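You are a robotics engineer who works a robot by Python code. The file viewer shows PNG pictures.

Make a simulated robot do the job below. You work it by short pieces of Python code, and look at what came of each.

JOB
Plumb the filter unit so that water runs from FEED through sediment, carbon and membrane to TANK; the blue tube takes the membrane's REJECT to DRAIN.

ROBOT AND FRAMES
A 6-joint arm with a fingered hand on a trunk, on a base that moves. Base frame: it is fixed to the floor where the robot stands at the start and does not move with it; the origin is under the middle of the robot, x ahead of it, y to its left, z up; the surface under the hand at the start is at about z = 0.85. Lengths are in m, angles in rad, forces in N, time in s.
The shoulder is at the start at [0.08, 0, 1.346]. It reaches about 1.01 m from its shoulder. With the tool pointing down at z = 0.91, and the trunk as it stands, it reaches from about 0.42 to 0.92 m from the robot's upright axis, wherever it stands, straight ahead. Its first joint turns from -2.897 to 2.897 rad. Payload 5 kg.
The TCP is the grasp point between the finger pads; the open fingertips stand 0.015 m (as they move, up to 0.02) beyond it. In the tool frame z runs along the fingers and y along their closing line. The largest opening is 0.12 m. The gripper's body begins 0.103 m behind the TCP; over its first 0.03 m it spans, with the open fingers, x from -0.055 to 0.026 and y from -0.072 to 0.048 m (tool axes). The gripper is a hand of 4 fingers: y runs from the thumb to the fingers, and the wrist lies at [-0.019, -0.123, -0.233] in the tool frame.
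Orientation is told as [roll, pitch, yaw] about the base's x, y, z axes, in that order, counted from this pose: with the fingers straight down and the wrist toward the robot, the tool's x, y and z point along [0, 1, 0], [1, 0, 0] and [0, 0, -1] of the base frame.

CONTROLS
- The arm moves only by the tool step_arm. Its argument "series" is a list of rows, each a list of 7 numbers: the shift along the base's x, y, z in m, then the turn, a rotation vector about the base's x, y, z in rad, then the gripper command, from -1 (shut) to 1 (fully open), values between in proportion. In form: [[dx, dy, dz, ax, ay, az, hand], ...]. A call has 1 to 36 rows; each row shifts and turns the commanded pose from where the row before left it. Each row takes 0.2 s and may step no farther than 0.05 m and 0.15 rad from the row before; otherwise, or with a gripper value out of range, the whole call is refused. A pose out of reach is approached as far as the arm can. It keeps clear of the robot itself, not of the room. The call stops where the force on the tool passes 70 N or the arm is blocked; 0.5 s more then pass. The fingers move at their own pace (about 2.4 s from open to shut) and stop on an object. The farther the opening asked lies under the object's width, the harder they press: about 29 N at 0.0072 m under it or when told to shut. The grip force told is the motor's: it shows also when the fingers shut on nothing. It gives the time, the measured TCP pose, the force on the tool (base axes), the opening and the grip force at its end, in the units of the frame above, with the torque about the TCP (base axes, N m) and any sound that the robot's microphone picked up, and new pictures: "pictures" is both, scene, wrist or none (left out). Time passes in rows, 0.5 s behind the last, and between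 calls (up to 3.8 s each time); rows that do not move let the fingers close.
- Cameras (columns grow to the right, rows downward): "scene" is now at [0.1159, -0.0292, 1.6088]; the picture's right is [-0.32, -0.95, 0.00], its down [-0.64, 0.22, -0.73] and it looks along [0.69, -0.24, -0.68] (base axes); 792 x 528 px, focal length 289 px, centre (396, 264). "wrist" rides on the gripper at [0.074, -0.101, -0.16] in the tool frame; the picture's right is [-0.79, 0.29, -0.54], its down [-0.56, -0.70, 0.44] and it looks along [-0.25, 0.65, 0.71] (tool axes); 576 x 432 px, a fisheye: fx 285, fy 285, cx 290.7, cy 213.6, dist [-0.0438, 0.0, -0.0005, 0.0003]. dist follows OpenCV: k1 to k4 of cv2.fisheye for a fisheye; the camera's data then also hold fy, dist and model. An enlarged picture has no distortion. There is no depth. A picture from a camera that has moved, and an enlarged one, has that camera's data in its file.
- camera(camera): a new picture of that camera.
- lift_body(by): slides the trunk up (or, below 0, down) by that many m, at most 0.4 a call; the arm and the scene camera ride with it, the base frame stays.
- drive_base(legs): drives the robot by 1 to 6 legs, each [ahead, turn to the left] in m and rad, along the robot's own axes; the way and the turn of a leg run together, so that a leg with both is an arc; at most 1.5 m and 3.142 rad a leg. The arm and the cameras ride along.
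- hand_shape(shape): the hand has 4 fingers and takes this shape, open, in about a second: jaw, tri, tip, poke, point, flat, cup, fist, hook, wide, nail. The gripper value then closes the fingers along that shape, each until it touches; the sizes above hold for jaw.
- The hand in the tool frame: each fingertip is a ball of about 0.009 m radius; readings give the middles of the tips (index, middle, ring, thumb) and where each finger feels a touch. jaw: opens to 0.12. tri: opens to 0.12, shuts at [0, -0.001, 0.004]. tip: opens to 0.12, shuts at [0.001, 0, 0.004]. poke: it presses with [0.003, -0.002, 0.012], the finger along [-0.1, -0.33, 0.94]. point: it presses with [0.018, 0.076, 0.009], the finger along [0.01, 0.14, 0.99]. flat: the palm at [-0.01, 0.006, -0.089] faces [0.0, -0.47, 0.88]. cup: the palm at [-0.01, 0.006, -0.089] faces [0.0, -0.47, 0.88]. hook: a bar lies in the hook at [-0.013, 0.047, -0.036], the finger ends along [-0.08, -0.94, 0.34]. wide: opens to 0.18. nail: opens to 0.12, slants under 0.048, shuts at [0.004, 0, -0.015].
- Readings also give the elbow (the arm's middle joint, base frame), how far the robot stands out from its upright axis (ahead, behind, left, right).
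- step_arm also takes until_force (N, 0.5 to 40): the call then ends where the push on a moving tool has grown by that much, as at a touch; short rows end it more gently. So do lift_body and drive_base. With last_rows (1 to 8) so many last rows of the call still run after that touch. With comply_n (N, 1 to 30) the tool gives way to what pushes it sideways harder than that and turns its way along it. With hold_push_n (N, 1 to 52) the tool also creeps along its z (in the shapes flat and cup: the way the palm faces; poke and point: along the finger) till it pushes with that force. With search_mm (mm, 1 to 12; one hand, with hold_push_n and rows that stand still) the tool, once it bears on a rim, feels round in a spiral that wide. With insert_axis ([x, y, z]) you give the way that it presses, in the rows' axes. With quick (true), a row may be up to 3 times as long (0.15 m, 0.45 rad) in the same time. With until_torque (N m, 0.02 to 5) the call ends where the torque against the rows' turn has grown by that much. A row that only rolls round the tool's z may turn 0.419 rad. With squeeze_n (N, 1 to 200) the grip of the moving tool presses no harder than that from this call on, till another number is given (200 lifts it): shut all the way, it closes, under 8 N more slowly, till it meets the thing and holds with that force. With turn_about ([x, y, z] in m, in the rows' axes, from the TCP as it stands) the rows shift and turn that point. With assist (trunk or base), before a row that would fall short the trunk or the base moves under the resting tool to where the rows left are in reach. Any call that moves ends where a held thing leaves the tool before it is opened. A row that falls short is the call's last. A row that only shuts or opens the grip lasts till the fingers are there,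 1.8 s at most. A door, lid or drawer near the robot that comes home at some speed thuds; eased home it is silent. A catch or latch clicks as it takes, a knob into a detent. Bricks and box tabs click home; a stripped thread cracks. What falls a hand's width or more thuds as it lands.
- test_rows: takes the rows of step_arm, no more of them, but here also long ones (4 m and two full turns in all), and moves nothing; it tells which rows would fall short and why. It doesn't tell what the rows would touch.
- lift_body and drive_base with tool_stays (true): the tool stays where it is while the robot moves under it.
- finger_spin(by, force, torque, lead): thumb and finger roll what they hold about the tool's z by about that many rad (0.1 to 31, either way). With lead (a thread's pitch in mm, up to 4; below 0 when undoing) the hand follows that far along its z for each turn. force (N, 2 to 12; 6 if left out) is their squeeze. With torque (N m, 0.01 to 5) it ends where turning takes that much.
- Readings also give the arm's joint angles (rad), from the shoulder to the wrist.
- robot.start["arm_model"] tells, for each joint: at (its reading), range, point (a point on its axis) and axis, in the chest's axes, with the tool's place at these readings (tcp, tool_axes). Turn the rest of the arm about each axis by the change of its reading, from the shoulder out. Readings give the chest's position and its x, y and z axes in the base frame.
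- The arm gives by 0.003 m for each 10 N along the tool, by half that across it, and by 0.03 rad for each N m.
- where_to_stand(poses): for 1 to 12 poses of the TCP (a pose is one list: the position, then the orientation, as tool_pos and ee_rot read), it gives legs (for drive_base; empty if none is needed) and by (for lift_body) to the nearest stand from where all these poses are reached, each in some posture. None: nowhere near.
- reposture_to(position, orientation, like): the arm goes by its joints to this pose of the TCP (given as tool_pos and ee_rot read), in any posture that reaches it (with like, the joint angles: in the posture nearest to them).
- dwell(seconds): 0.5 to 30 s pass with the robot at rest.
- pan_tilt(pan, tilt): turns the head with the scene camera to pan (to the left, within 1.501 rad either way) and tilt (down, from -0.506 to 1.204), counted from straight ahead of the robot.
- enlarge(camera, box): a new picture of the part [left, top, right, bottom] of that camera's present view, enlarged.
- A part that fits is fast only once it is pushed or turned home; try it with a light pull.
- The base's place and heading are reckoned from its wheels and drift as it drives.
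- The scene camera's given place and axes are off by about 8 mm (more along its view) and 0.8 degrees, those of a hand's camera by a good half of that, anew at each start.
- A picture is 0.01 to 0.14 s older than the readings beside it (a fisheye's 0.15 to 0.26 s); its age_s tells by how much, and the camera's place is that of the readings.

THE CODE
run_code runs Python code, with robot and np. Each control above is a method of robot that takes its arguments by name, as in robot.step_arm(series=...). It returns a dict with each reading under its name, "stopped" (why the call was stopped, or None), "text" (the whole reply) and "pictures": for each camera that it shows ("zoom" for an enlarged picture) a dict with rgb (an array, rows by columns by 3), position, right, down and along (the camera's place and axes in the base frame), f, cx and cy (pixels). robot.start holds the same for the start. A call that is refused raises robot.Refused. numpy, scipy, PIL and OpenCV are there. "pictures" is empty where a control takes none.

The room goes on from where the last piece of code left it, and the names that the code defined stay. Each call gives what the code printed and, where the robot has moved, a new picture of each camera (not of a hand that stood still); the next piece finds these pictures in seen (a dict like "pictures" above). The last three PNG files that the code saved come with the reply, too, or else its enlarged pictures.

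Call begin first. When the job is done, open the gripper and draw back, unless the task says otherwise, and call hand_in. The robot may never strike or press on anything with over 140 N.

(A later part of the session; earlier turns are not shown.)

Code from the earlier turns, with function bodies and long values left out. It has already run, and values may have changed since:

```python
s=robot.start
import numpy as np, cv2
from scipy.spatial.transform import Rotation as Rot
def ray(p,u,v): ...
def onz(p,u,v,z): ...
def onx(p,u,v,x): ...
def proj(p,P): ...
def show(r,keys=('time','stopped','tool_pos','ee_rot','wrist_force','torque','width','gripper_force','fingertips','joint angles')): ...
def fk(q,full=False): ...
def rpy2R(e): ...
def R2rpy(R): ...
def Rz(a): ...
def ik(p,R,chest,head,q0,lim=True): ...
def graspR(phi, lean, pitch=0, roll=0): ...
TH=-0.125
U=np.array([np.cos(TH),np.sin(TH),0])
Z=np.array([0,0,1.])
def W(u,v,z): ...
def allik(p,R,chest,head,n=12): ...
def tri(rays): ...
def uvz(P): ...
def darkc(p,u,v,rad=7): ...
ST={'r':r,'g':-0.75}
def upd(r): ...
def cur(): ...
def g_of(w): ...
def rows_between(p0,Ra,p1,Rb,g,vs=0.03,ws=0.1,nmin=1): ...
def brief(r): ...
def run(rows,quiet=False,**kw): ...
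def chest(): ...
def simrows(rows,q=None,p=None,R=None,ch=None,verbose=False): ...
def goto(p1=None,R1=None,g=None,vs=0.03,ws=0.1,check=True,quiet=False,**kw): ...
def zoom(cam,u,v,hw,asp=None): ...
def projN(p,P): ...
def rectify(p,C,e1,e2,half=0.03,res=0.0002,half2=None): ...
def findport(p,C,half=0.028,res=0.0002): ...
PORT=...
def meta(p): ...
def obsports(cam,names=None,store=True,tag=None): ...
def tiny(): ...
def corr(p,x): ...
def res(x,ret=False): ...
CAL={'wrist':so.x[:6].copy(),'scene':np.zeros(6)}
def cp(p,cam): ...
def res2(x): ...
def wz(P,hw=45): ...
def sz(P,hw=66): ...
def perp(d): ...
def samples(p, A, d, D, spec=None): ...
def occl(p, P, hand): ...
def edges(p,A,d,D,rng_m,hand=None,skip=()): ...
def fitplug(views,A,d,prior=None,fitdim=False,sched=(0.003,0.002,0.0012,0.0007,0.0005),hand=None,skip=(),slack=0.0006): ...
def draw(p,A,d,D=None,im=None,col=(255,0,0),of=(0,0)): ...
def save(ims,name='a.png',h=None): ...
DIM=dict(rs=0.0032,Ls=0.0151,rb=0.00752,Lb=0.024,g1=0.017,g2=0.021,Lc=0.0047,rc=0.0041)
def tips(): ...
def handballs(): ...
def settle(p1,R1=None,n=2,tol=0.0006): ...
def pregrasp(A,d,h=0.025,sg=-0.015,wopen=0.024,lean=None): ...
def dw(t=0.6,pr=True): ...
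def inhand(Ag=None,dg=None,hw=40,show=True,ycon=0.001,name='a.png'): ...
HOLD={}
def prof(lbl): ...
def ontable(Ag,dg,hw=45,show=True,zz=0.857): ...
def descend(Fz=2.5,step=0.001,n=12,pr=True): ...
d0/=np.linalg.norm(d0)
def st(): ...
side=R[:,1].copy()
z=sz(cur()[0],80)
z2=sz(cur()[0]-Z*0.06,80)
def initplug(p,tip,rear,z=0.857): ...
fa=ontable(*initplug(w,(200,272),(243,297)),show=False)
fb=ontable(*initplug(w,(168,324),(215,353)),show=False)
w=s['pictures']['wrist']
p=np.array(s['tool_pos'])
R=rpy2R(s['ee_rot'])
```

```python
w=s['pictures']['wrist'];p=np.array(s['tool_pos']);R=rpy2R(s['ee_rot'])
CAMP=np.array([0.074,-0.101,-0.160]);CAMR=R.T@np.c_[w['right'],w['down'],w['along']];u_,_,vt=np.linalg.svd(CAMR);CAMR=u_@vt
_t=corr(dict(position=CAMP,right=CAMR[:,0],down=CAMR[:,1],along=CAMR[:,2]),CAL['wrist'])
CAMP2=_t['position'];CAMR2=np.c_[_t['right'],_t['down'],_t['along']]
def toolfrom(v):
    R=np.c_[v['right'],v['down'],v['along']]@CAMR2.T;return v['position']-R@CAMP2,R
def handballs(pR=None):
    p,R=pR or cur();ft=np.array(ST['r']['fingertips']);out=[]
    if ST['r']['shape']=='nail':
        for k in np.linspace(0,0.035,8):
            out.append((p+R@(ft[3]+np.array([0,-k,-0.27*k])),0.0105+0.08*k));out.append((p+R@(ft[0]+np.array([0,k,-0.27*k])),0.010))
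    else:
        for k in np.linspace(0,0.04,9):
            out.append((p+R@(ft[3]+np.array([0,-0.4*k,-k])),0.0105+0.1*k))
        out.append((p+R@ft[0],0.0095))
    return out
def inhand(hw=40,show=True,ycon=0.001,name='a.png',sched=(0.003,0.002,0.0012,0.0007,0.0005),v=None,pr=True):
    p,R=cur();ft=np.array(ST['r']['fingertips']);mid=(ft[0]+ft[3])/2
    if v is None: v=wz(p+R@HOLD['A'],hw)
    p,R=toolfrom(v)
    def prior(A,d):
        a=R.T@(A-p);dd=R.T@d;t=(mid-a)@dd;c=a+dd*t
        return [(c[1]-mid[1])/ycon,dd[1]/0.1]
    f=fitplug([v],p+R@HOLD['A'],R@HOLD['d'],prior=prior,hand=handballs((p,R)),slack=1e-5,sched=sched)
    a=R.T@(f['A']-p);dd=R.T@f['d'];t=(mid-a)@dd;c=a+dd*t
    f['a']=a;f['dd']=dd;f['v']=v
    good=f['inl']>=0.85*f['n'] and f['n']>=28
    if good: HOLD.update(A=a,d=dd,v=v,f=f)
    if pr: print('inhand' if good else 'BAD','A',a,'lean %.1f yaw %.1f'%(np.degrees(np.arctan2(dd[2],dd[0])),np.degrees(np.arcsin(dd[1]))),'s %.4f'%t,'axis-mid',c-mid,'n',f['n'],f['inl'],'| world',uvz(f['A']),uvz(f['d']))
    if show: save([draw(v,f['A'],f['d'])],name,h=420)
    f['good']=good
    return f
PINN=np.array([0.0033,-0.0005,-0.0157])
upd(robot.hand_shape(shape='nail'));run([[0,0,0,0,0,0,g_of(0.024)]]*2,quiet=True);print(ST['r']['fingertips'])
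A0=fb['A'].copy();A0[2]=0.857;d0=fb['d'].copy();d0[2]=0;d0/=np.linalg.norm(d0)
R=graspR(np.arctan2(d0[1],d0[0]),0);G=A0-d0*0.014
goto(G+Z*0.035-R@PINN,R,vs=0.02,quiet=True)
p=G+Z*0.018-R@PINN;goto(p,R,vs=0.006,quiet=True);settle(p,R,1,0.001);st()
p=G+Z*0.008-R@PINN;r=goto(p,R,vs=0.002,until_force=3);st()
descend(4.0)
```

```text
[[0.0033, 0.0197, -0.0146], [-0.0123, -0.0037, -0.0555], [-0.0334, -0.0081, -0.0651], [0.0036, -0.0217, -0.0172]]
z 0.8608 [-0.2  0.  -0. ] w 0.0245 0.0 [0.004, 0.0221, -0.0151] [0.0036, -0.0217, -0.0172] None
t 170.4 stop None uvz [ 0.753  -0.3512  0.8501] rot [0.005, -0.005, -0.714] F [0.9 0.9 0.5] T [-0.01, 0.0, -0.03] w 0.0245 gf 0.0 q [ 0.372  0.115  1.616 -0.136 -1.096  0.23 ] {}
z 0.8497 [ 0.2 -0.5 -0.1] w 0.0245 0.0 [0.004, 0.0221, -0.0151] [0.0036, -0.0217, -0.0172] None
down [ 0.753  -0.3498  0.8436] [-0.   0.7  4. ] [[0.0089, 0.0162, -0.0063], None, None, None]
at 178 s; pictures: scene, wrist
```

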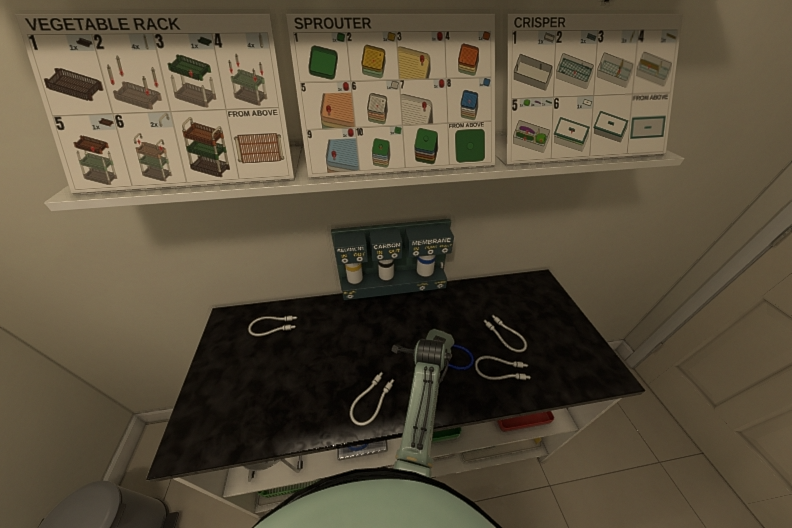

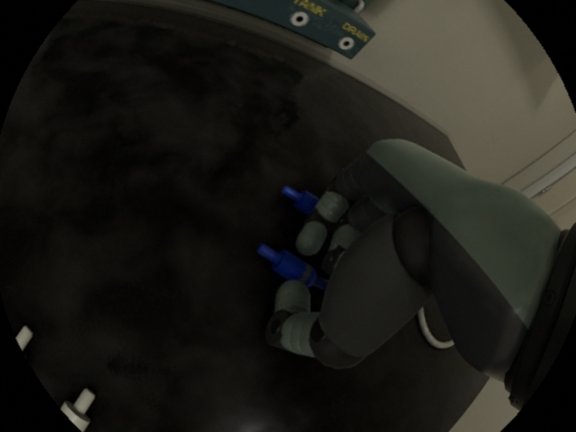

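```python
r=run([[0,0,0,0,0,0,-1]]*3,squeeze_n=8,quiet=True);st()
for i in range(3):
    r=run([[0,0,0.001,0,0,0,-1]]*2,quiet=True);st()
    if r['stopped'] or ST['r']['width']<0.003: break
HOLD.update(A=np.array([0.0175,-0.001,-0.013]),d=np.array([1.,0,0]))
f=inhand()
```

```text
z 0.8432 [ 0.2 -0.5  2.9] w 0.0106 7.6 [0.0048, 0.0132, -0.0145] [0.0027, -0.0158, -0.017] [[0.0062, 0.0087, -0.0125], None, None, [0.0042, -0.0075, -0.0166]]
z 0.8434 [0.7 0.2 1.2] w 0.0105 8.0 [0.0048, 0.0132, -0.0145] [0.0027, -0.0158, -0.017] [[0.0049, 0.0067, -0.0125], None, None, [0.0038, -0.0081, -0.0162]]
z 0.8454 [ 0.1 -0.6  0.1] w 0.0102 7.9 [0.0048, 0.0132, -0.0145] [0.0027, -0.0158, -0.017] [[0.005, 0.0055, -0.0142], None, None, [0.0039, -0.0076, -0.0159]]
z 0.8483 [-0.3  0.  -0.1] w 0.0102 7.7 [0.0048, 0.0132, -0.0145] [0.0027, -0.0158, -0.017] [[0.0053, 0.0063, -0.0135], None, None, [0.004, -0.0079, -0.0159]]
inhand A [ 0.0193 -0.0029 -0.0137] lean 0.4 yaw -2.8 s -0.0156 axis-mid [-0.0001 -0.0008  0.0019] n 65 61 | world [ 0.7611 -0.334   0.862 ] [ 0.5152  0.8571 -0.006 ]
at 184 s; pictures: scene, wrist, a.png
```

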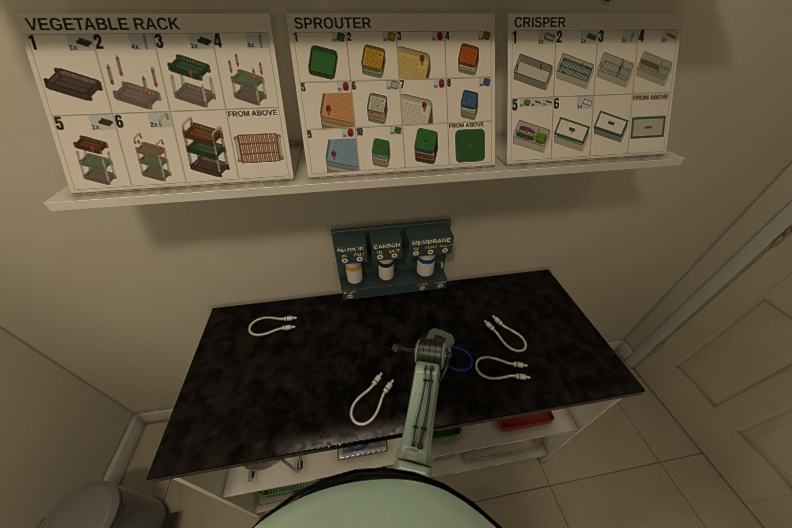

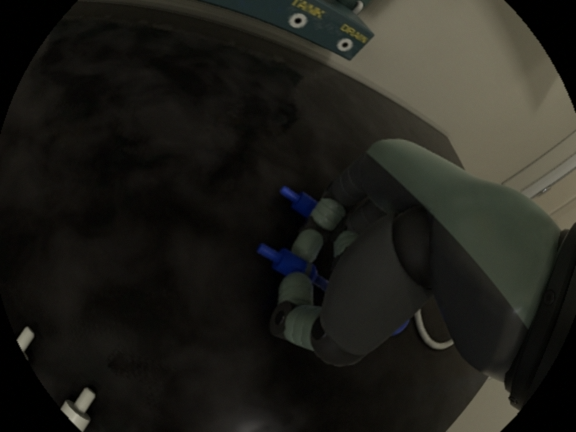

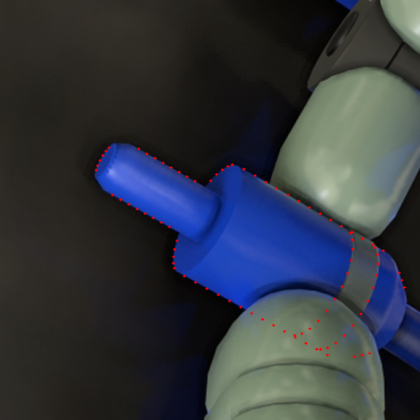

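```python
r=run([[0,0,0,0,0,0,-1]]*4,squeeze_n=18,quiet=True);st();f=inhand(show=False)
r=goto(cur()[0]+Z*0.04,vs=0.005,quiet=True);st();f=inhand(show=False)
r=goto(cur()[0]+Z*0.06,vs=0.008,quiet=True);st();f=inhand(show=False)
z=sz(cur()[0]-Z*0.04,80);save([z['rgb']])
```

```text
z 0.8482 [0.2 0.2 0.1] w 0.0079 18.0 [0.0054, 0.0113, -0.0144] [0.003, -0.015, -0.0177] [[0.0053, 0.0065, -0.0145], None, None, [0.0033, -0.0079, -0.0154]]
inhand A [ 0.0193 -0.0027 -0.0129] lean 0.6 yaw -2.7 s -0.0152 axis-mid [-0.     -0.0001  0.003 ] n 64 61 | world [ 0.7612 -0.3342  0.8612] [ 0.5163  0.8564 -0.009 ]
z 0.8880 [0.  0.  0.2] w 0.0078 18.2 [0.0054, 0.0113, -0.0144] [0.003, -0.015, -0.0177] [[0.0051, 0.0058, -0.0137], None, None, [0.0042, -0.0084, -0.0152]]
inhand A [ 0.0193 -0.0028 -0.013 ] lean 0.2 yaw -2.7 s -0.0151 axis-mid [-0.     -0.0002  0.003 ] n 64 59 | world [ 0.7607 -0.3341  0.8998] [ 0.5165  0.8563 -0.0021]
z 0.9478 [-0.   0.1  0.1] w 0.008 17.8 [0.0054, 0.0113, -0.0144] [0.003, -0.015, -0.0177] [[0.0049, 0.006, -0.0143], None, None, [0.0042, -0.0079, -0.0148]]
inhand A [ 0.0193 -0.0028 -0.0131] lean 0.2 yaw -2.7 s -0.0152 axis-mid [-0.     -0.0003  0.0029] n 63 60 | world [ 0.7606 -0.3334  0.9613] [ 0.5168  0.8561 -0.003 ]
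at 192 s; pictures: scene, wrist, a.png
```

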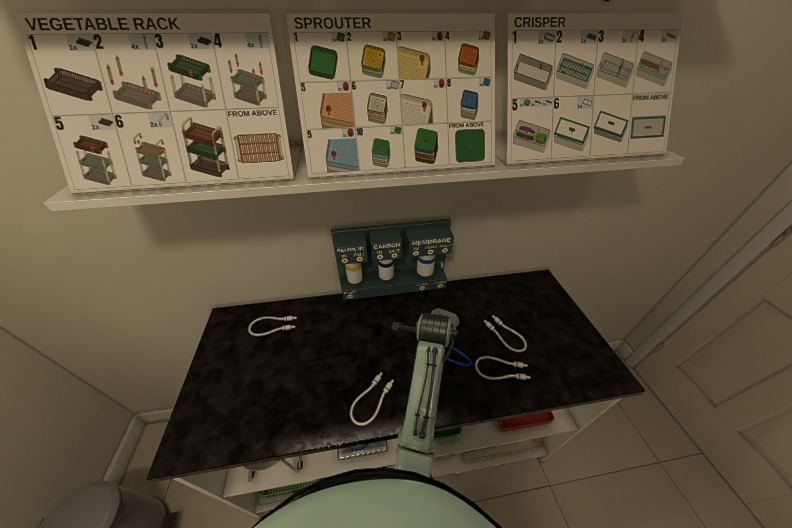

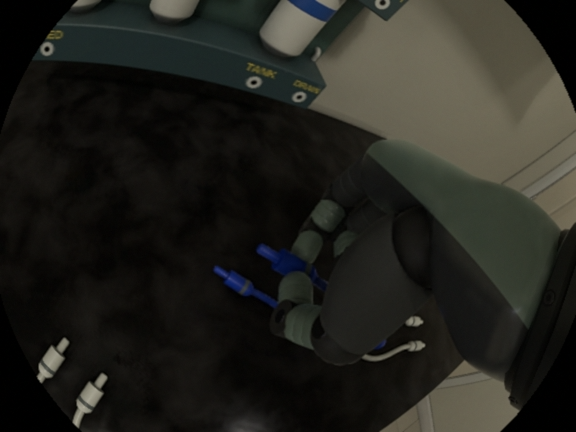

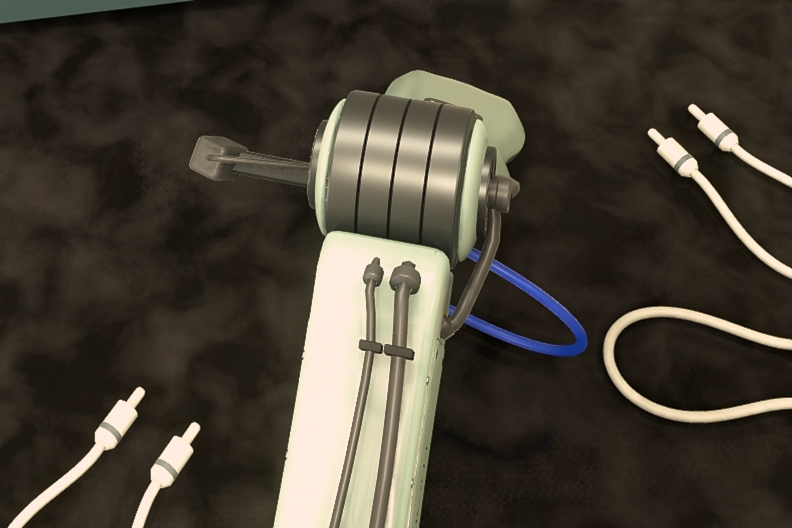

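```python
r=goto(cur()[0]+Z*0.12,vs=0.01,quiet=True);st();f=inhand(show=False)
w1=cp(robot.camera(camera='wrist')['pictures']['wrist'],'wrist')
def plugpose(Aw,dw_,roll=0,R_ref=None):
    # tool pose that puts the held plug's front-face centre at Aw with axis dw_
    d=HOLD['d'];lean=np.arctan2(d[2],d[0]);yaw=np.arcsin(d[1])
    R=graspR(np.arctan2(dw_[1],dw_[0]),lean,np.arcsin(dw_[2]),roll) if R_ref is None else R_ref
    a=R@d;ax=np.cross(a,dw_);R=Rot.from_rotvec(ax/(np.linalg.norm(ax)+1e-12)*np.arctan2(np.linalg.norm(ax),a@dw_)).as_matrix()@R
    return Aw-R@HOLD['A'],R
p,R=plugpose(W(0.82,-0.40,1.10),U)
r=goto(p,R,vs=0.01,ws=0.05);st();f=inhand(show=False)
z=sz(cur()[0]-Z*0.06,80);save([w1['rgb'],z['rgb']])
```

```text
z 1.0667 [ 0.3 -0.3 -0.6] w 0.008 17.7 [0.0054, 0.0113, -0.0144] [0.003, -0.015, -0.0177] [[0.0049, 0.0059, -0.0142], None, None, [0.0039, -0.0081, -0.0144]]
inhand A [ 0.0204 -0.0037 -0.0137] lean -2.4 yaw -5.6 s -0.0162 axis-mid [ 0.0001 -0.0003  0.003 ] n 64 57 | world [ 0.761  -0.3323  1.0808] [0.4711 0.881  0.044 ]
t 201.3 stop None uvz [ 0.799  -0.3997  1.0871] rot [-0.043, -0.004, -1.797] F [ 0.4  0.9 -0.4] T [0.03, -0.01, 0.01] w 0.0083 gf 18.3 q [ 0.229  0.635  1.536 -0.721 -1.988  1.051] {'touch': [[0.0075, 0.0066, -0.014], None, None, [0.006, -0.0095, -0.0152]]}
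z 1.0869 [ 0.1 -0.4 -0.4] w 0.0083 18.2 [0.0078, 0.012, -0.0142] [0.0057, -0.0158, -0.0167] [[0.0069, 0.0064, -0.0141], None, None, [0.0056, -0.0083, -0.0141]]
inhand A [ 0.0214 -0.0026 -0.0138] lean -3.6 yaw -0.3 s -0.0145 axis-mid [ 0.0002 -0.0006  0.0025] n 64 57 | world [ 0.8199 -0.4003  1.099 ] [ 0.9955 -0.0928  0.0186]
at 202 s; pictures: scene, wrist, a.png
```

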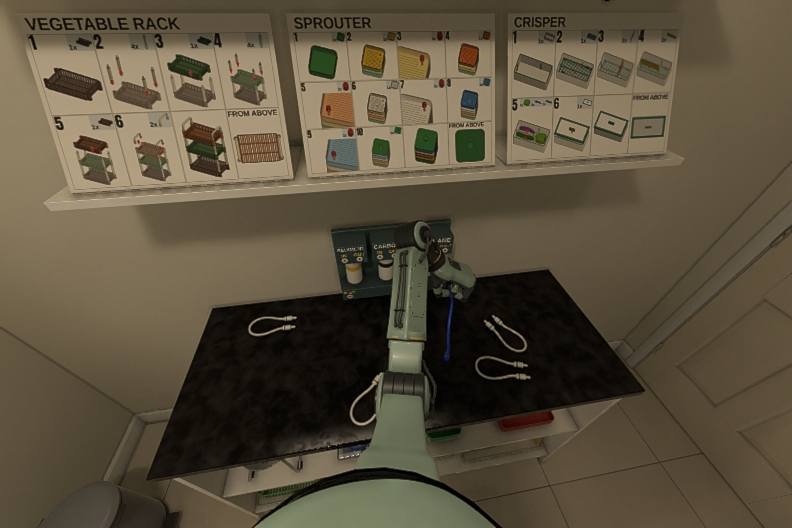

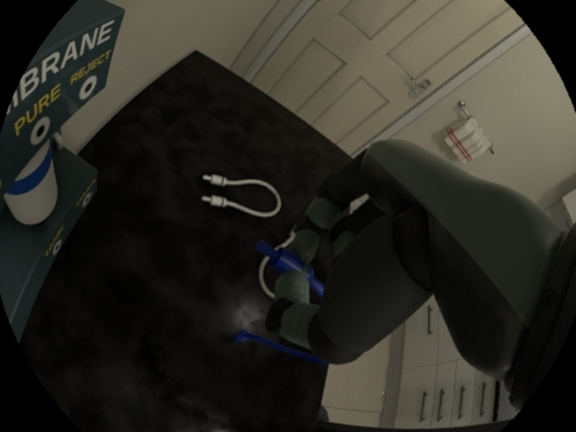

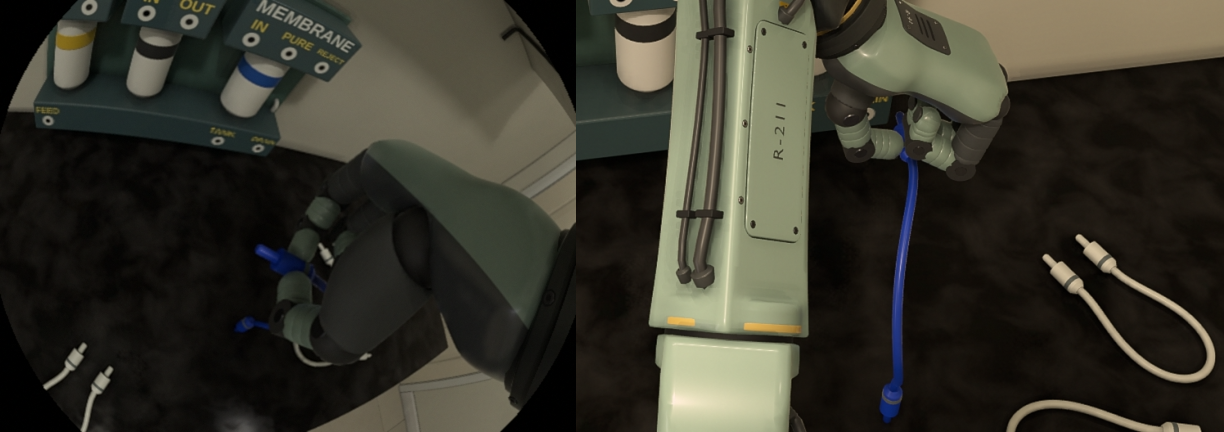

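```python
w=cp(seen['wrist'],'wrist');sc=cp(seen['scene'],'scene')
P,e=tri([ray(w,243,336),ray(sc,447,356)]);print(uvz(P),e)
va=wz(P,35);vb=sz(P,66)
save([va['rgb'],vb['rgb']])
for uv in [(44,204),(683,155),(400,178),(400,186),(60,190),(671,149)]:
    o,d=ray(sc,*uv);print(uv,[np.round(uvz(o+d*(u_-o@U)/(d@U)),3) for u_ in (0.95,1.0,1.075)])
sc0=cp(s['pictures']['scene'],'scene')
for a,b in [((102,109),(44,203)),((673,82),(684,155))]:
    P2,e=tri([ray(sc0,*a),ray(sc,*b)]);print('shelf',uvz(P2),e)
```

```text
[ 0.7327 -0.3931  0.8812] [0.0004761649876051829, 0.00047616498760506777]
(44, 204) [array([0.95 , 0.517, 1.392]), array([1.   , 0.567, 1.367]), array([1.075, 0.641, 1.33 ])]
(683, 155) [array([ 0.95 , -1.082,  1.403]), array([ 1.   , -1.152,  1.379]), array([ 1.075, -1.256,  1.343])]
(400, 178) [array([ 0.95 , -0.27 ,  1.394]), array([ 1.   , -0.279,  1.369]), array([ 1.075, -0.293,  1.332])]
(400, 186) [array([ 0.95 , -0.271,  1.372]), array([ 1.   , -0.28 ,  1.346]), array([ 1.075, -0.293,  1.307])]
(60, 190) [array([0.95 , 0.466, 1.421]), array([1.   , 0.512, 1.399]), array([1.075, 0.581, 1.365])]
(671, 149) [array([ 0.95 , -1.029,  1.423]), array([ 1.   , -1.094,  1.401]), array([ 1.075, -1.193,  1.367])]
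shelf [0.8682 0.4371 1.4372] [0.0038467375188527787, 0.0038467375188527006]
shelf [ 0.8582 -0.9455  1.4468] [0.007392530908787296, 0.007392530908787352]
at 202 s; pictures: a.png
```

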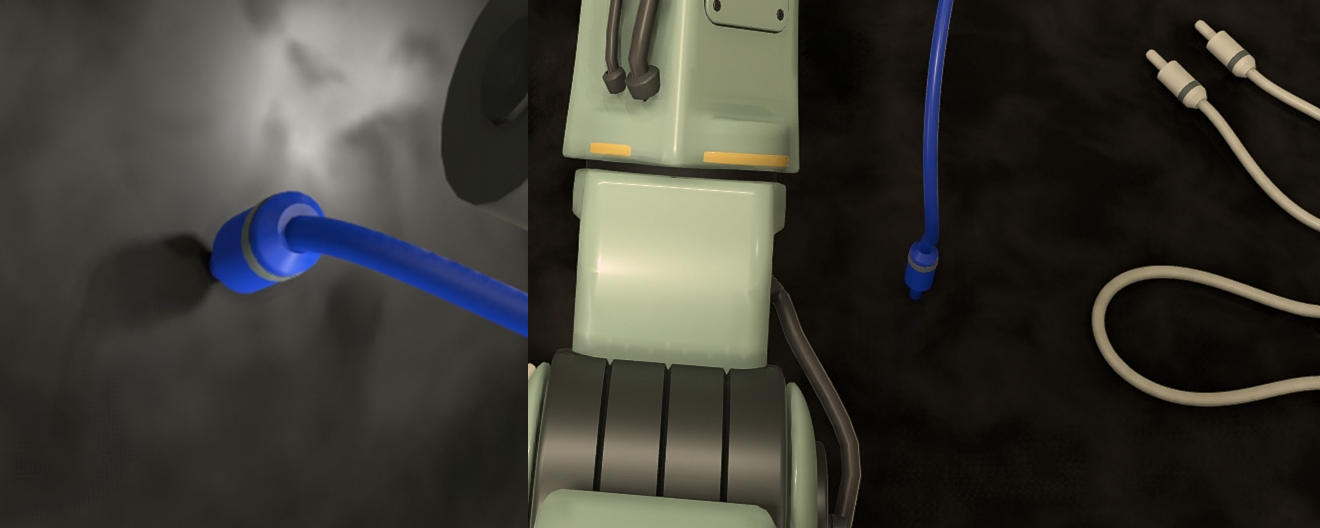

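```python
R=graspR(TH+np.radians(20),np.radians(20))
r=goto(W(0.84,-0.36,0.95),R,vs=0.01,ws=0.04);f=inhand(show=False)
r=goto(W(0.85,-0.34,0.872),R,vs=0.008,until_force=4);st();f=inhand(show=False)
z=sz(cur()[0]-U*0.05,90);save([z['rgb']],h=400)
```

```text
t 205.6 stop None uvz [ 0.8386 -0.3601  0.9515] rot [0.346, 0.005, -1.351] F [ 0.3 -0.2  0.6] T [-0.01, 0.02, 0.02] w 0.0083 gf 17.6 q [ 0.283  0.284  1.632 -0.339 -1.285  1.038] {'touch': [[0.007, 0.0059, -0.0138], None, None, [0.0059, -0.0088, -0.0156]]}
inhand A [ 0.0215 -0.0025 -0.0135] lean -3.1 yaw -0.3 s -0.0148 axis-mid [0.0002 0.     0.0032] n 64 57 | world [ 0.8526 -0.3529  0.9702] [0.8667 0.3148 0.387 ]
t 209.2 stop None uvz [ 0.8495 -0.3398  0.8699] rot [0.351, 0.001, -1.342] F [ 0.  -1.1  0.2] T [0.0, 0.02, 0.01] w 0.0074 gf 17.9 q [ 0.237  0.272  1.414 -0.396 -1.073  1.166] {'touch': [[0.005, 0.0064, -0.0142], None, None, [0.0047, -0.009, -0.0133]]}
z 0.8700 [ 0.6 -0.5 -0.6] w 0.0073 18.0 [0.0049, 0.0127, -0.0157] [0.0054, -0.016, -0.0161] [[0.0053, 0.0067, -0.014], None, None, [0.0052, -0.0092, -0.014]]
BAD A [ 0.0198 -0.0009 -0.0119] lean -4.2 yaw 0.9 s -0.0143 axis-mid [0.0004 0.0005 0.0051] n 64 48 | world [ 0.8631 -0.3351  0.8885] [0.8623 0.2984 0.4091]
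at 210 s; pictures: scene, wrist, a.png
```

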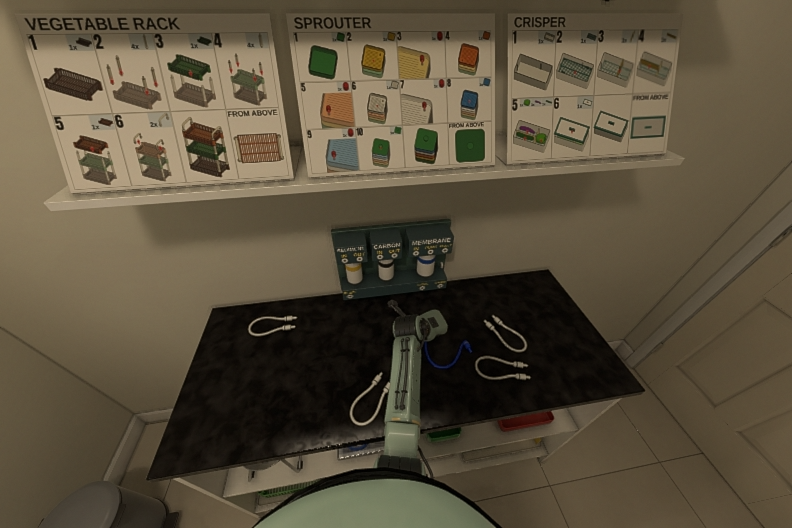

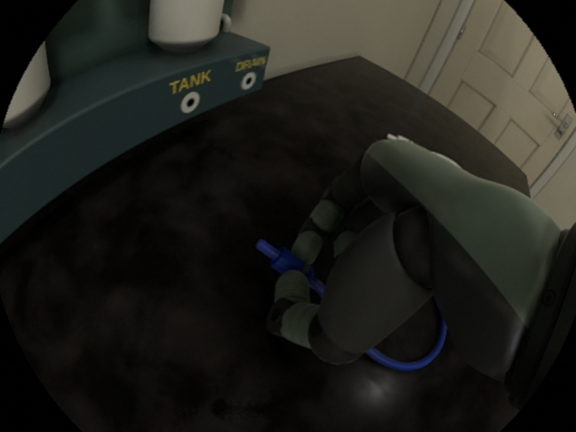

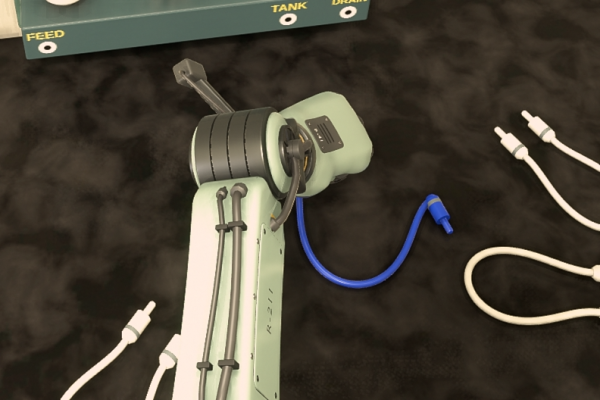

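```python
r=goto(cur()[0]-Z*0.016,vs=0.002,until_force=2.5);st()
descend(2.5);st()
r=run([[0,0,0,0,0,0,g_of(0.022)]]*2,quiet=True);st()
p,R=cur();d0=R@np.array([np.cos(0.35),0,np.sin(0.35)]);d0[2]=0;d0/=np.linalg.norm(d0);A0=p+R@PINN+d0*0.015;A0[2]=0.857
f=ontable(A0,d0)
p,R=toolfrom(f['v']);print('in tool',R.T@(f['A']-p),R.T@f['d'])
```

```text
t 211.9 stop None uvz [ 0.8522 -0.3407  0.8558] rot [0.351, 0.001, -1.342] F [-0.1 -0.  -0.3] T [-0.01, 0.05, 0.01] w 0.0074 gf 17.9 q [ 0.237  0.276  1.363 -0.407 -1.028  1.187] {'touch': [[0.0053, 0.0054, -0.0142], None, None, [0.004, -0.0081, -0.0151]]}
z 0.8560 [ 0.2  0.  -0.1] w 0.0074 18.2 [0.0049, 0.0127, -0.0157] [0.0041, -0.0152, -0.0169] [[0.0051, 0.0055, -0.0147], None, None, [0.004, -0.0076, -0.0155]]
down [ 0.8513 -0.3395  0.8445] [0.4 0.3 4.1] [[0.0055, 0.0058, -0.0142], None, None, [0.0035, -0.0079, -0.0145]]
z 0.8445 [0.6 0.4 4.7] w 0.0084 18.0 [0.0057, 0.0118, -0.0153] [0.0041, -0.0152, -0.0169] [[0.0045, 0.0066, -0.0141], None, None, [0.0044, -0.0078, -0.0148]]
z 0.8445 [0.  0.  0.2] w 0.0233 0.0 [0.0039, 0.0206, -0.0147] [0.0032, -0.0211, -0.0169] None
table fit [ 0.8639 -0.3333  0.8563] phi 17.4 73 71
in tool [ 0.0181 -0.0019 -0.0059] [0.9392 0.0488 0.3398]
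at 227 s; pictures: scene, wrist, a.png
```

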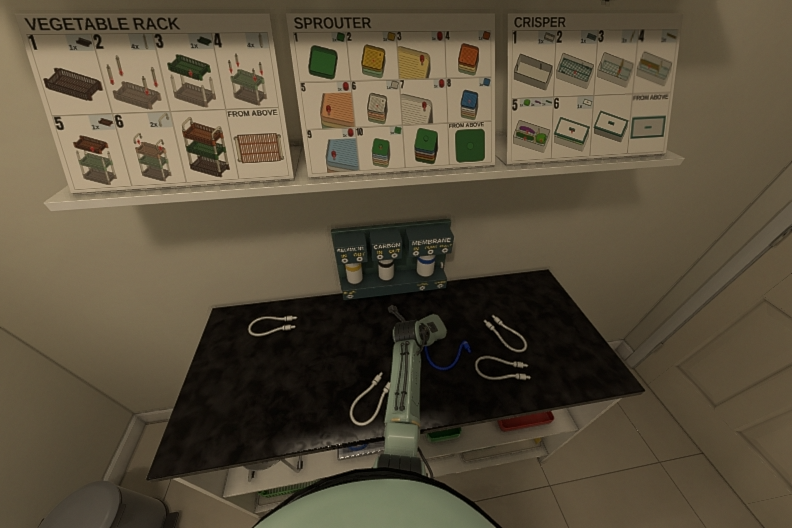

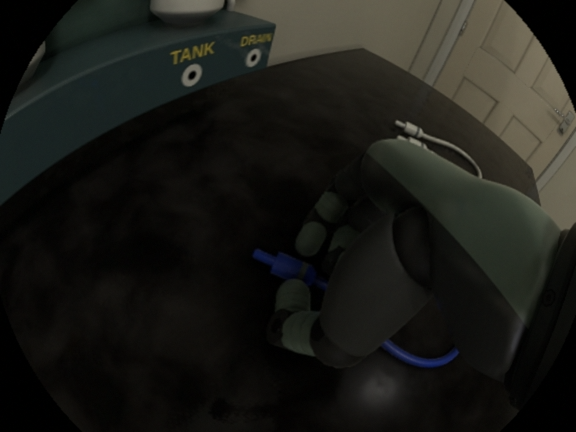

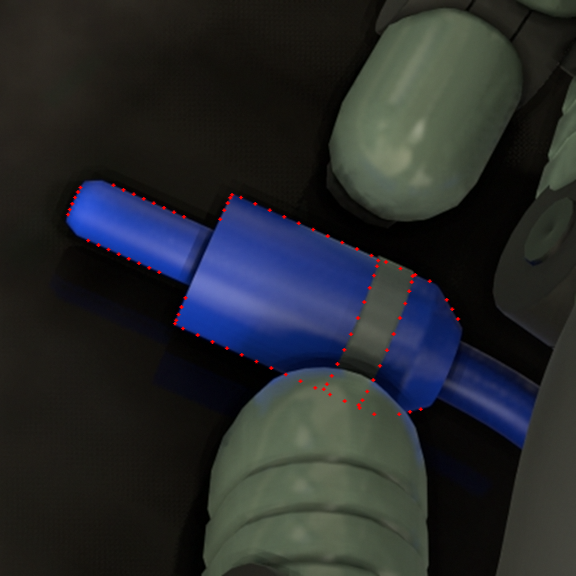

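```python
r=run([list(f['d']*0.002)+[0,0,0,ST['g']]],quiet=True)
descend(4.0,step=0.0008)
r=run([[0,0,0,0,0,0,-1]]*3,squeeze_n=8,quiet=True);st()
for i in range(3):
    r=run([[0,0,0.001,0,0,0,-1]]*2,quiet=True);st()
    if r['stopped'] or ST['r']['width']<0.003: break
HOLD.update(A=np.array([0.0165,-0.002,-0.0065]),d=np.array([0.94,0.0,0.34]))
f=inhand(show=False)
r=run([[0,0,0,0,0,0,-1]]*4,squeeze_n=20,quiet=True);st();f=inhand()
```

```text
down [ 0.8527 -0.3387  0.8447] [-0.7  0.6  4.5] [None, None, None, [-0.0019, -0.0171, -0.0066]]
z 0.8420 [-0.   0.8  3.4] w 0.0098 7.5 [0.0055, 0.0119, -0.0149] [0.0031, -0.0171, -0.0179] [[0.0038, 0.0065, -0.0137], None, None, [0.0031, -0.0099, -0.0133]]
z 0.8440 [-0.1  0.1  0.5] w 0.0085 3.8 [0.0049, 0.0118, -0.0141] [0.0035, -0.0165, -0.0169] [[0.0039, 0.0057, -0.0128], None, None, [0.0023, -0.0091, -0.0138]]
z 0.8454 [ 0.1 -0.  -0.2] w 0.0088 3.8 [0.0049, 0.0118, -0.0141] [0.0035, -0.0165, -0.0169] [[0.005, 0.005, -0.0132], None, None, [0.0032, -0.0087, -0.0142]]
z 0.8476 [-0.2 -0.2  0.3] w 0.0088 3.4 [0.0049, 0.0118, -0.0141] [0.0035, -0.0165, -0.0169] [[0.004, 0.0053, -0.0125], None, None, [0.0035, -0.0088, -0.0133]]
inhand A [ 0.0175 -0.0038 -0.008 ] lean 20.3 yaw -0.7 s -0.0151 axis-mid [-0.0009 -0.0013  0.0023] n 62 59 | world [ 0.8634 -0.3324  0.8624] [ 0.9337  0.3579 -0.0051]
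z 0.8475 [ 0.4 -0.4 -0.2] w 0.0075 8.5 [0.0049, 0.0118, -0.0141] [0.0037, -0.0161, -0.0164] [[0.0045, 0.0047, -0.0128], None, None, [0.0031, -0.0093, -0.0136]]
inhand A [ 0.0177 -0.0031 -0.0074] lean 19.9 yaw 0.4 s -0.0153 axis-mid [-0.001  -0.001   0.0027] n 62 61 | world [ 0.864  -0.3329  0.8619] [0.9402 0.3407 0.0014]
at 236 s; pictures: scene, wrist, a.png
```

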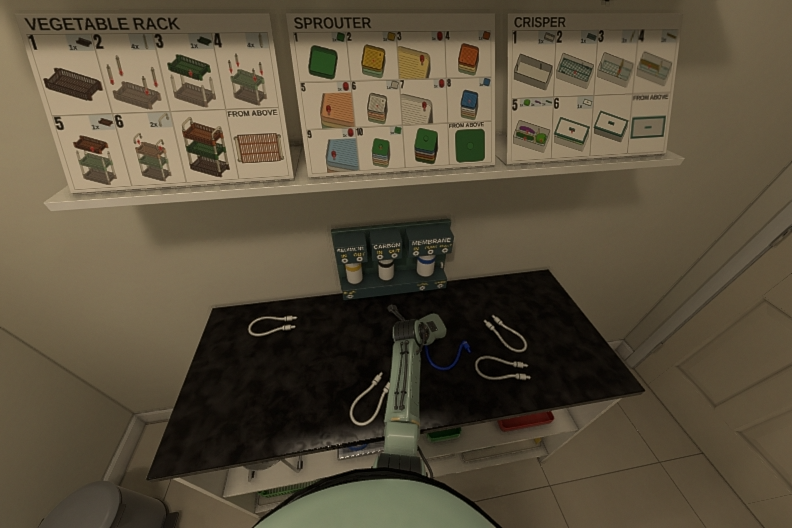

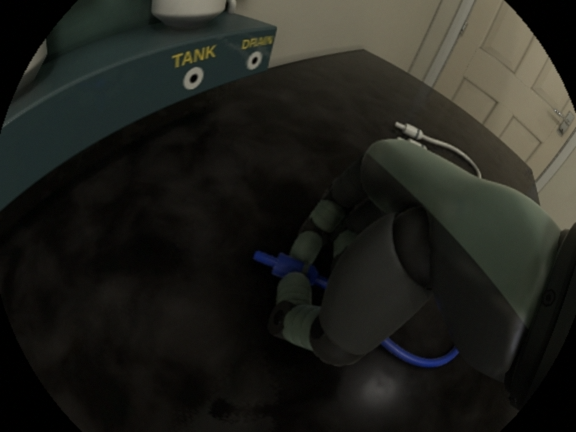

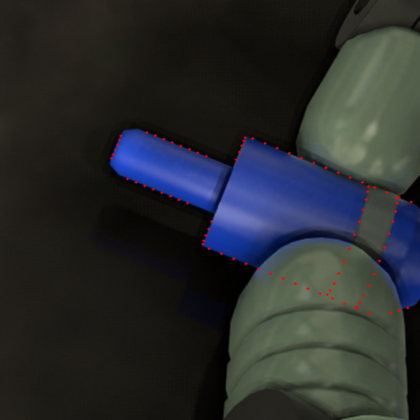

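```python
r=run([[0,0,0,0,0,0,-1]]*5,squeeze_n=200,quiet=True);print(r['text']);st();f=inhand(show=False)
dw(2,False);st();f=inhand()
```

```text
time: 236.8
tool_pos: [0.8034, -0.4429, 0.8475]
ee_rot: [0.351, 0.001, -1.342]
wrist_force: [-0.4, 0.6, -1.0]
mean force: [0.18, 0.1, -0.31]
torque: [-0.03, 0.0, -0.01]
width: 0.0068
gripper_force: 13.5
shape: nail
fingertips: [[0.0056, 0.0109, -0.0147], [-0.0115, -0.0022, -0.0692], [-0.0329, -0.0054, -0.0777], [0.0037, -0.0161, -0.0164]]
touch: [[0.0037, 0.0059, -0.0126], -, -, [0.003, -0.009, -0.0142]]
joint angles: [0.236, 0.278, 0.0, 1.337, -0.414, -1.009, 1.201]
elbow: [0.3624, -0.2201, 1.0864]
joints allow a turn about the tool's z of: [1.571, -2.443]
trunk travel left (down, up): [-0.744, 0.096]
robot x, y, heading: [0.1432, -0.1546, -0.135]
stands out: [0.716, 0.296, 0.338, 0.338]
chest position: [0.1432, -0.1573, 1.465]
chest axes: [[0.9905, -0.1375, -0.0001], [0.1375, 0.9905, 0.0], [0.0001, -0.0001, 1.0]]
head pan, tilt: [-0.148, 0.75]
z 0.8476 [-0.4 -0.3 -0.2] w 0.0068 13.2 [0.0056, 0.0109, -0.0147] [0.0037, -0.0161, -0.0164] [[0.0039, 0.0062, -0.0128], None, None, [0.0025, -0.0087, -0.0139]]
inhand A [ 0.0175 -0.0036 -0.0076] lean 20.6 yaw -0.6 s -0.0149 axis-mid [-0.001  -0.0008  0.0027] n 60 58 | world [ 0.8636 -0.3325  0.862 ] [ 0.9342  0.3566 -0.01  ]
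z 0.8475 [0.1 0.1 0.2] w 0.0068 12.5 [0.0056, 0.0109, -0.0147] [0.0037, -0.0161, -0.0164] [[0.0038, 0.0062, -0.0136], None, None, [0.0026, -0.0093, -0.0137]]
inhand A [ 0.0172 -0.0031 -0.0068] lean 21.0 yaw -0.4 s -0.0148 axis-mid [-0.0013 -0.0004  0.0035] n 60 58 | world [ 0.8637 -0.333   0.8611] [ 0.9355  0.3528 -0.0163]
at 240 s; pictures: scene, wrist, a.png
```

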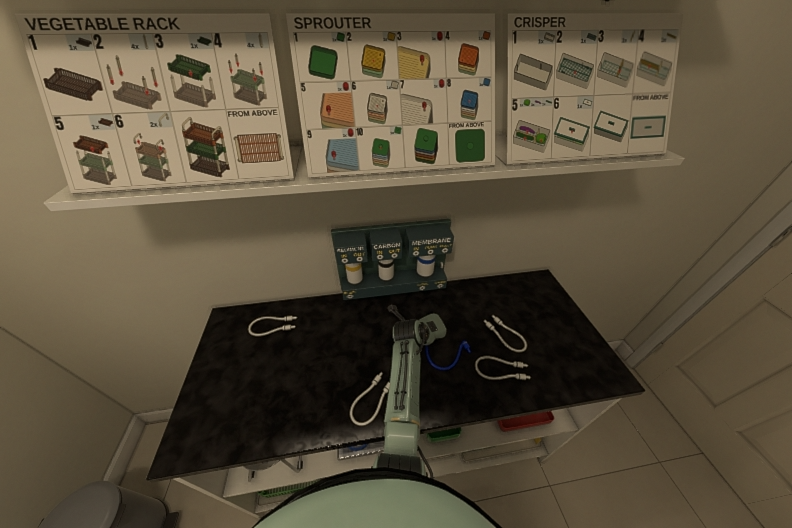

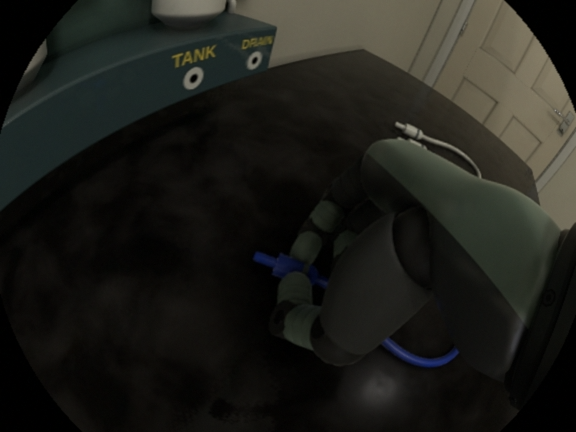

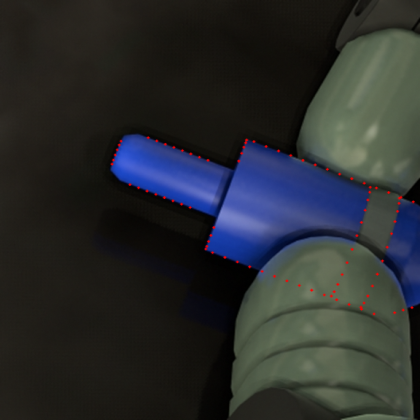

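```python
UN=(PORT['sin']-PORT['rej']);UN[2]=0;UN=np.array([UN[1],-UN[0],0])/np.linalg.norm(UN);print(uvz(UN))
ROLL=np.radians(-15)
for nm,uu in (('pre',0.055),('in',0.0)):
    p,R=plugpose(PORT['rej']-UN*uu,UN,ROLL);print(nm,allik(p,R,*chest(),3))
r=goto(cur()[0]+Z*0.10,vs=0.008,quiet=True);st()
p,R=plugpose(PORT['rej']-UN*0.09+Z*0.02,UN,ROLL)
r=goto(p,R,vs=0.01,ws=0.04);f=inhand(show=False)
p,R=plugpose(PORT['rej']-UN*0.055,UN,ROLL)
r=goto(p,R,vs=0.005,ws=0.04);st();f=inhand()
```

```text
[ 1.     -0.0017  0.    ]
pre [array([ 0.2034,  0.6316,  0.    ,  1.3516, -0.7889, -1.3923,  1.3401])]
in [array([ 0.1854,  0.784 ,  0.    ,  1.0645, -0.8192, -1.311 ,  1.4515]), array([ 0.1856,  0.7843,  0.    ,  1.0643,  2.3225,  1.311 , -1.6904])]
z 0.9483 [-0.2  0.3 -0.1] w 0.0068 13.1 [0.0056, 0.0109, -0.0147] [0.0037, -0.0161, -0.0164] [[0.0037, 0.0054, -0.013], None, None, [0.0027, -0.009, -0.0138]]
t 248.1 stop None uvz [ 0.8928 -0.4412  1.1082] rot [0.363, -0.261, -1.703] F [ 0.8  0.1 -0.6] T [0.0, -0.02, 0.01] w 0.0067 gf 13.4 q [ 0.218  0.567  1.532 -0.77  -1.47   1.246] {'touch': [[0.0036, 0.0053, -0.013], None, None, [0.0033, -0.01, -0.0136]]}
BAD A [ 0.0173 -0.0031 -0.007 ] lean 22.0 yaw 1.5 s -0.0149 axis-mid [-0.0012 -0.0009  0.003 ] n 61 51 | world [ 0.9061 -0.4348  1.1211] [ 0.9992 -0.0378 -0.0148]
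t 250.3 stop None uvz [ 0.9262 -0.4422  1.09  ] rot [0.369, -0.265, -1.707] F [-0.7  0.3 -1. ] T [0.01, -0.01, -0.01] w 0.0067 gf 12.7 q [ 0.206  0.628  1.361 -0.789 -1.393  1.339] {'touch': [[0.0038, 0.0056, -0.0131], None, None, [0.0028, -0.0094, -0.0141]]}
z 1.0902 [-0.4  0.3  0.1] w 0.0067 13.5 [0.0056, 0.0109, -0.0147] [0.0037, -0.0161, -0.0164] [[0.0036, 0.0044, -0.0133], None, None, [0.0026, -0.0091, -0.0138]]
inhand A [ 0.0174 -0.0032 -0.007 ] lean 18.2 yaw -1.0 s -0.0147 axis-mid [-0.0013 -0.0003  0.0039] n 61 59 | world [ 0.9392 -0.4361  1.1025] [0.9988 0.02   0.0454]
at 251 s; pictures: scene, wrist, a.png
```

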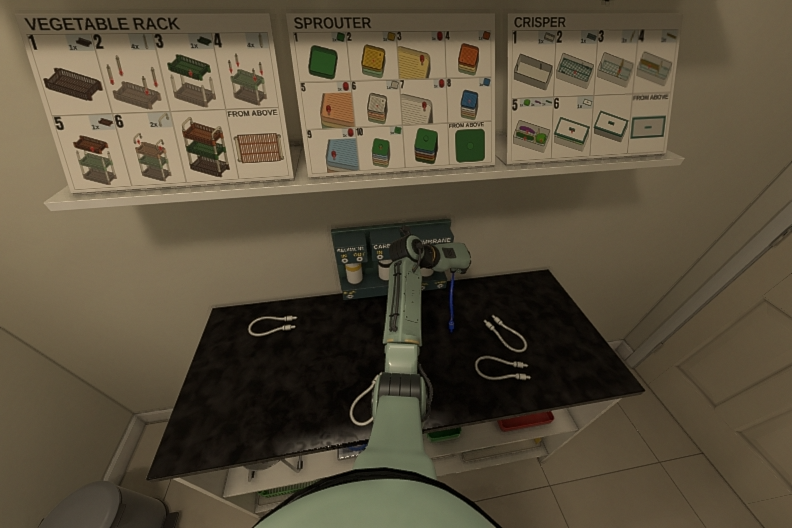

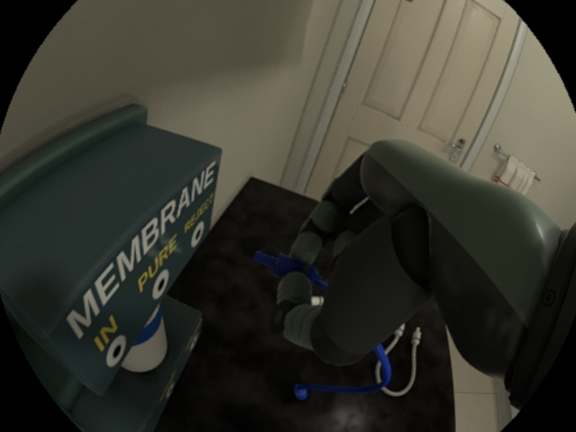

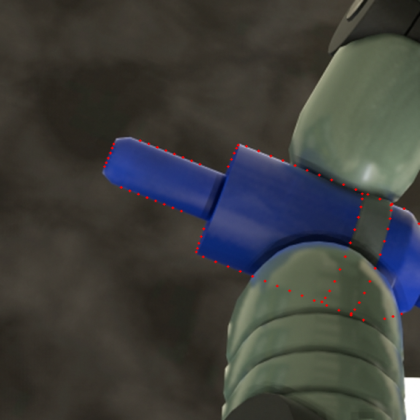

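```python
def locate(namesel):
    # camera translation error from ports seen now; returns shift to add to the camera position
    full=cp(robot.camera(camera='wrist')['pictures']['wrist'],'wrist');rs=[]
    for n in namesel:
        u,v=projN(full,PORT[n])
        if not(10<u<566 and 10<v<422): continue
        z=cp(zoom('wrist',u,v,40),'wrist');f=findport(z,PORT[n],half=0.02)
        if f is None: continue
        o,d=ray(z,*f[0]);rs.append((n,o,d))
    if not rs: return None,[]
    A=np.eye(3)/0.0008**2;b=np.zeros(3)
    for n,o,d in rs:
        M=(np.eye(3)-np.outer(d,d))/0.0002**2;A+=M;b+=M@(PORT[n]-o)
    t=np.linalg.solve(A,b)
    print('locate',[(n,round(float(np.linalg.norm(np.cross(PORT[n]-o-t,d)))*1000,2)) for n,o,d in rs],'shift',uvz(t))
    return t,rs
def align(port,near,gap=0.006,roll=None,n=2,show=True):
    fs=[inhand(show=False,sched=(0.002,0.0012,0.0007,0.0005)) for i in range(n)]
    g=[f for f in fs if f['good']] or fs
    a=np.mean([f['a'] for f in g],0);dd=np.mean([f['dd'] for f in g],0);dd/=np.linalg.norm(dd);HOLD.update(A=a,d=dd)
    t,rs=locate(near);t=np.zeros(3) if t is None else t
    p,R=toolfrom(fs[-1]['v']);p=p+t
    tip=p+R@(a+dd*DIM['Ls']);print('tip rel port',uvz(tip-PORT[port]),'dir',uvz(R@dd))
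    p1,R1=plugpose(PORT[port]-UN*(DIM['Ls']+gap),UN,R_ref=R)
    if show: save([draw(fs[-1]['v'],fs[-1]['A'],fs[-1]['d'])],h=420)
    return rows_between(p,R,p1,R1,-1,0.004,0.02),p1,R1
rows,p1,R1=align('rej',['min','pure','rej'])
r=run(rows);dw();print(uvz(cur()[0]-p1))
f=inhand(show=False);print('tip rel',uvz(f['A']+f['d']*DIM['Ls']-PORT['rej']))
v=wz(PORT['rej']-UN*0.01,50);save([draw(v,f['A'],f['d'])])
```

```text
inhand A [ 0.0174 -0.0032 -0.007 ] lean 18.2 yaw -1.1 s -0.0147 axis-mid [-0.0013 -0.0004  0.0039] n 61 59 | world [ 0.9392 -0.436   1.1025] [0.9988 0.0206 0.0454]
inhand A [ 0.0174 -0.0033 -0.0072] lean 18.3 yaw -1.0 s -0.0148 axis-mid [-0.0012 -0.0005  0.0037] n 61 59 | world [ 0.9392 -0.4359  1.1026] [0.9988 0.0192 0.0442]
locate [('min', 0.11), ('pure', 0.09), ('rej', 0.09)] shift [-0.0011  0.0001 -0.0009]
tip rel port [-0.042   0.0004  0.0023] dir [0.9988 0.0199 0.0448]
t 253.1 stop None uvz [ 0.9618 -0.4408  1.089 ] rot [0.323, -0.258, -1.715] F [-0.3 -0.3  0.1] T [0.02, -0.02, -0.01] w 0.0067 gf 13.6 q [ 0.188  0.756  1.134 -0.817 -1.381  1.4  ] {'touch': [[0.0035, 0.0054, -0.0128], None, None, [0.0034, -0.0092, -0.0136]]}
uvz [ 0.9614 -0.4408  1.089 ] F [-0.05  0.32  0.41] T [0.0, -0.04, 0.02] w 0.0067 12.5 [('touch', [[0.0045, 0.0048, -0.0127], None, None, [0.0029, -0.0088, -0.0141]])]
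[ 0.0015  0.0012 -0.    ]
inhand A [ 0.0174 -0.0031 -0.0069] lean 18.0 yaw -1.0 s -0.0148 axis-mid [-0.0013 -0.0002  0.0041] n 62 60 | world [ 0.9756 -0.436   1.0987] [1.     0.0018 0.0022]
tip rel [-0.0046  0.     -0.0013]
at 254 s; pictures: scene, wrist, a.png
```

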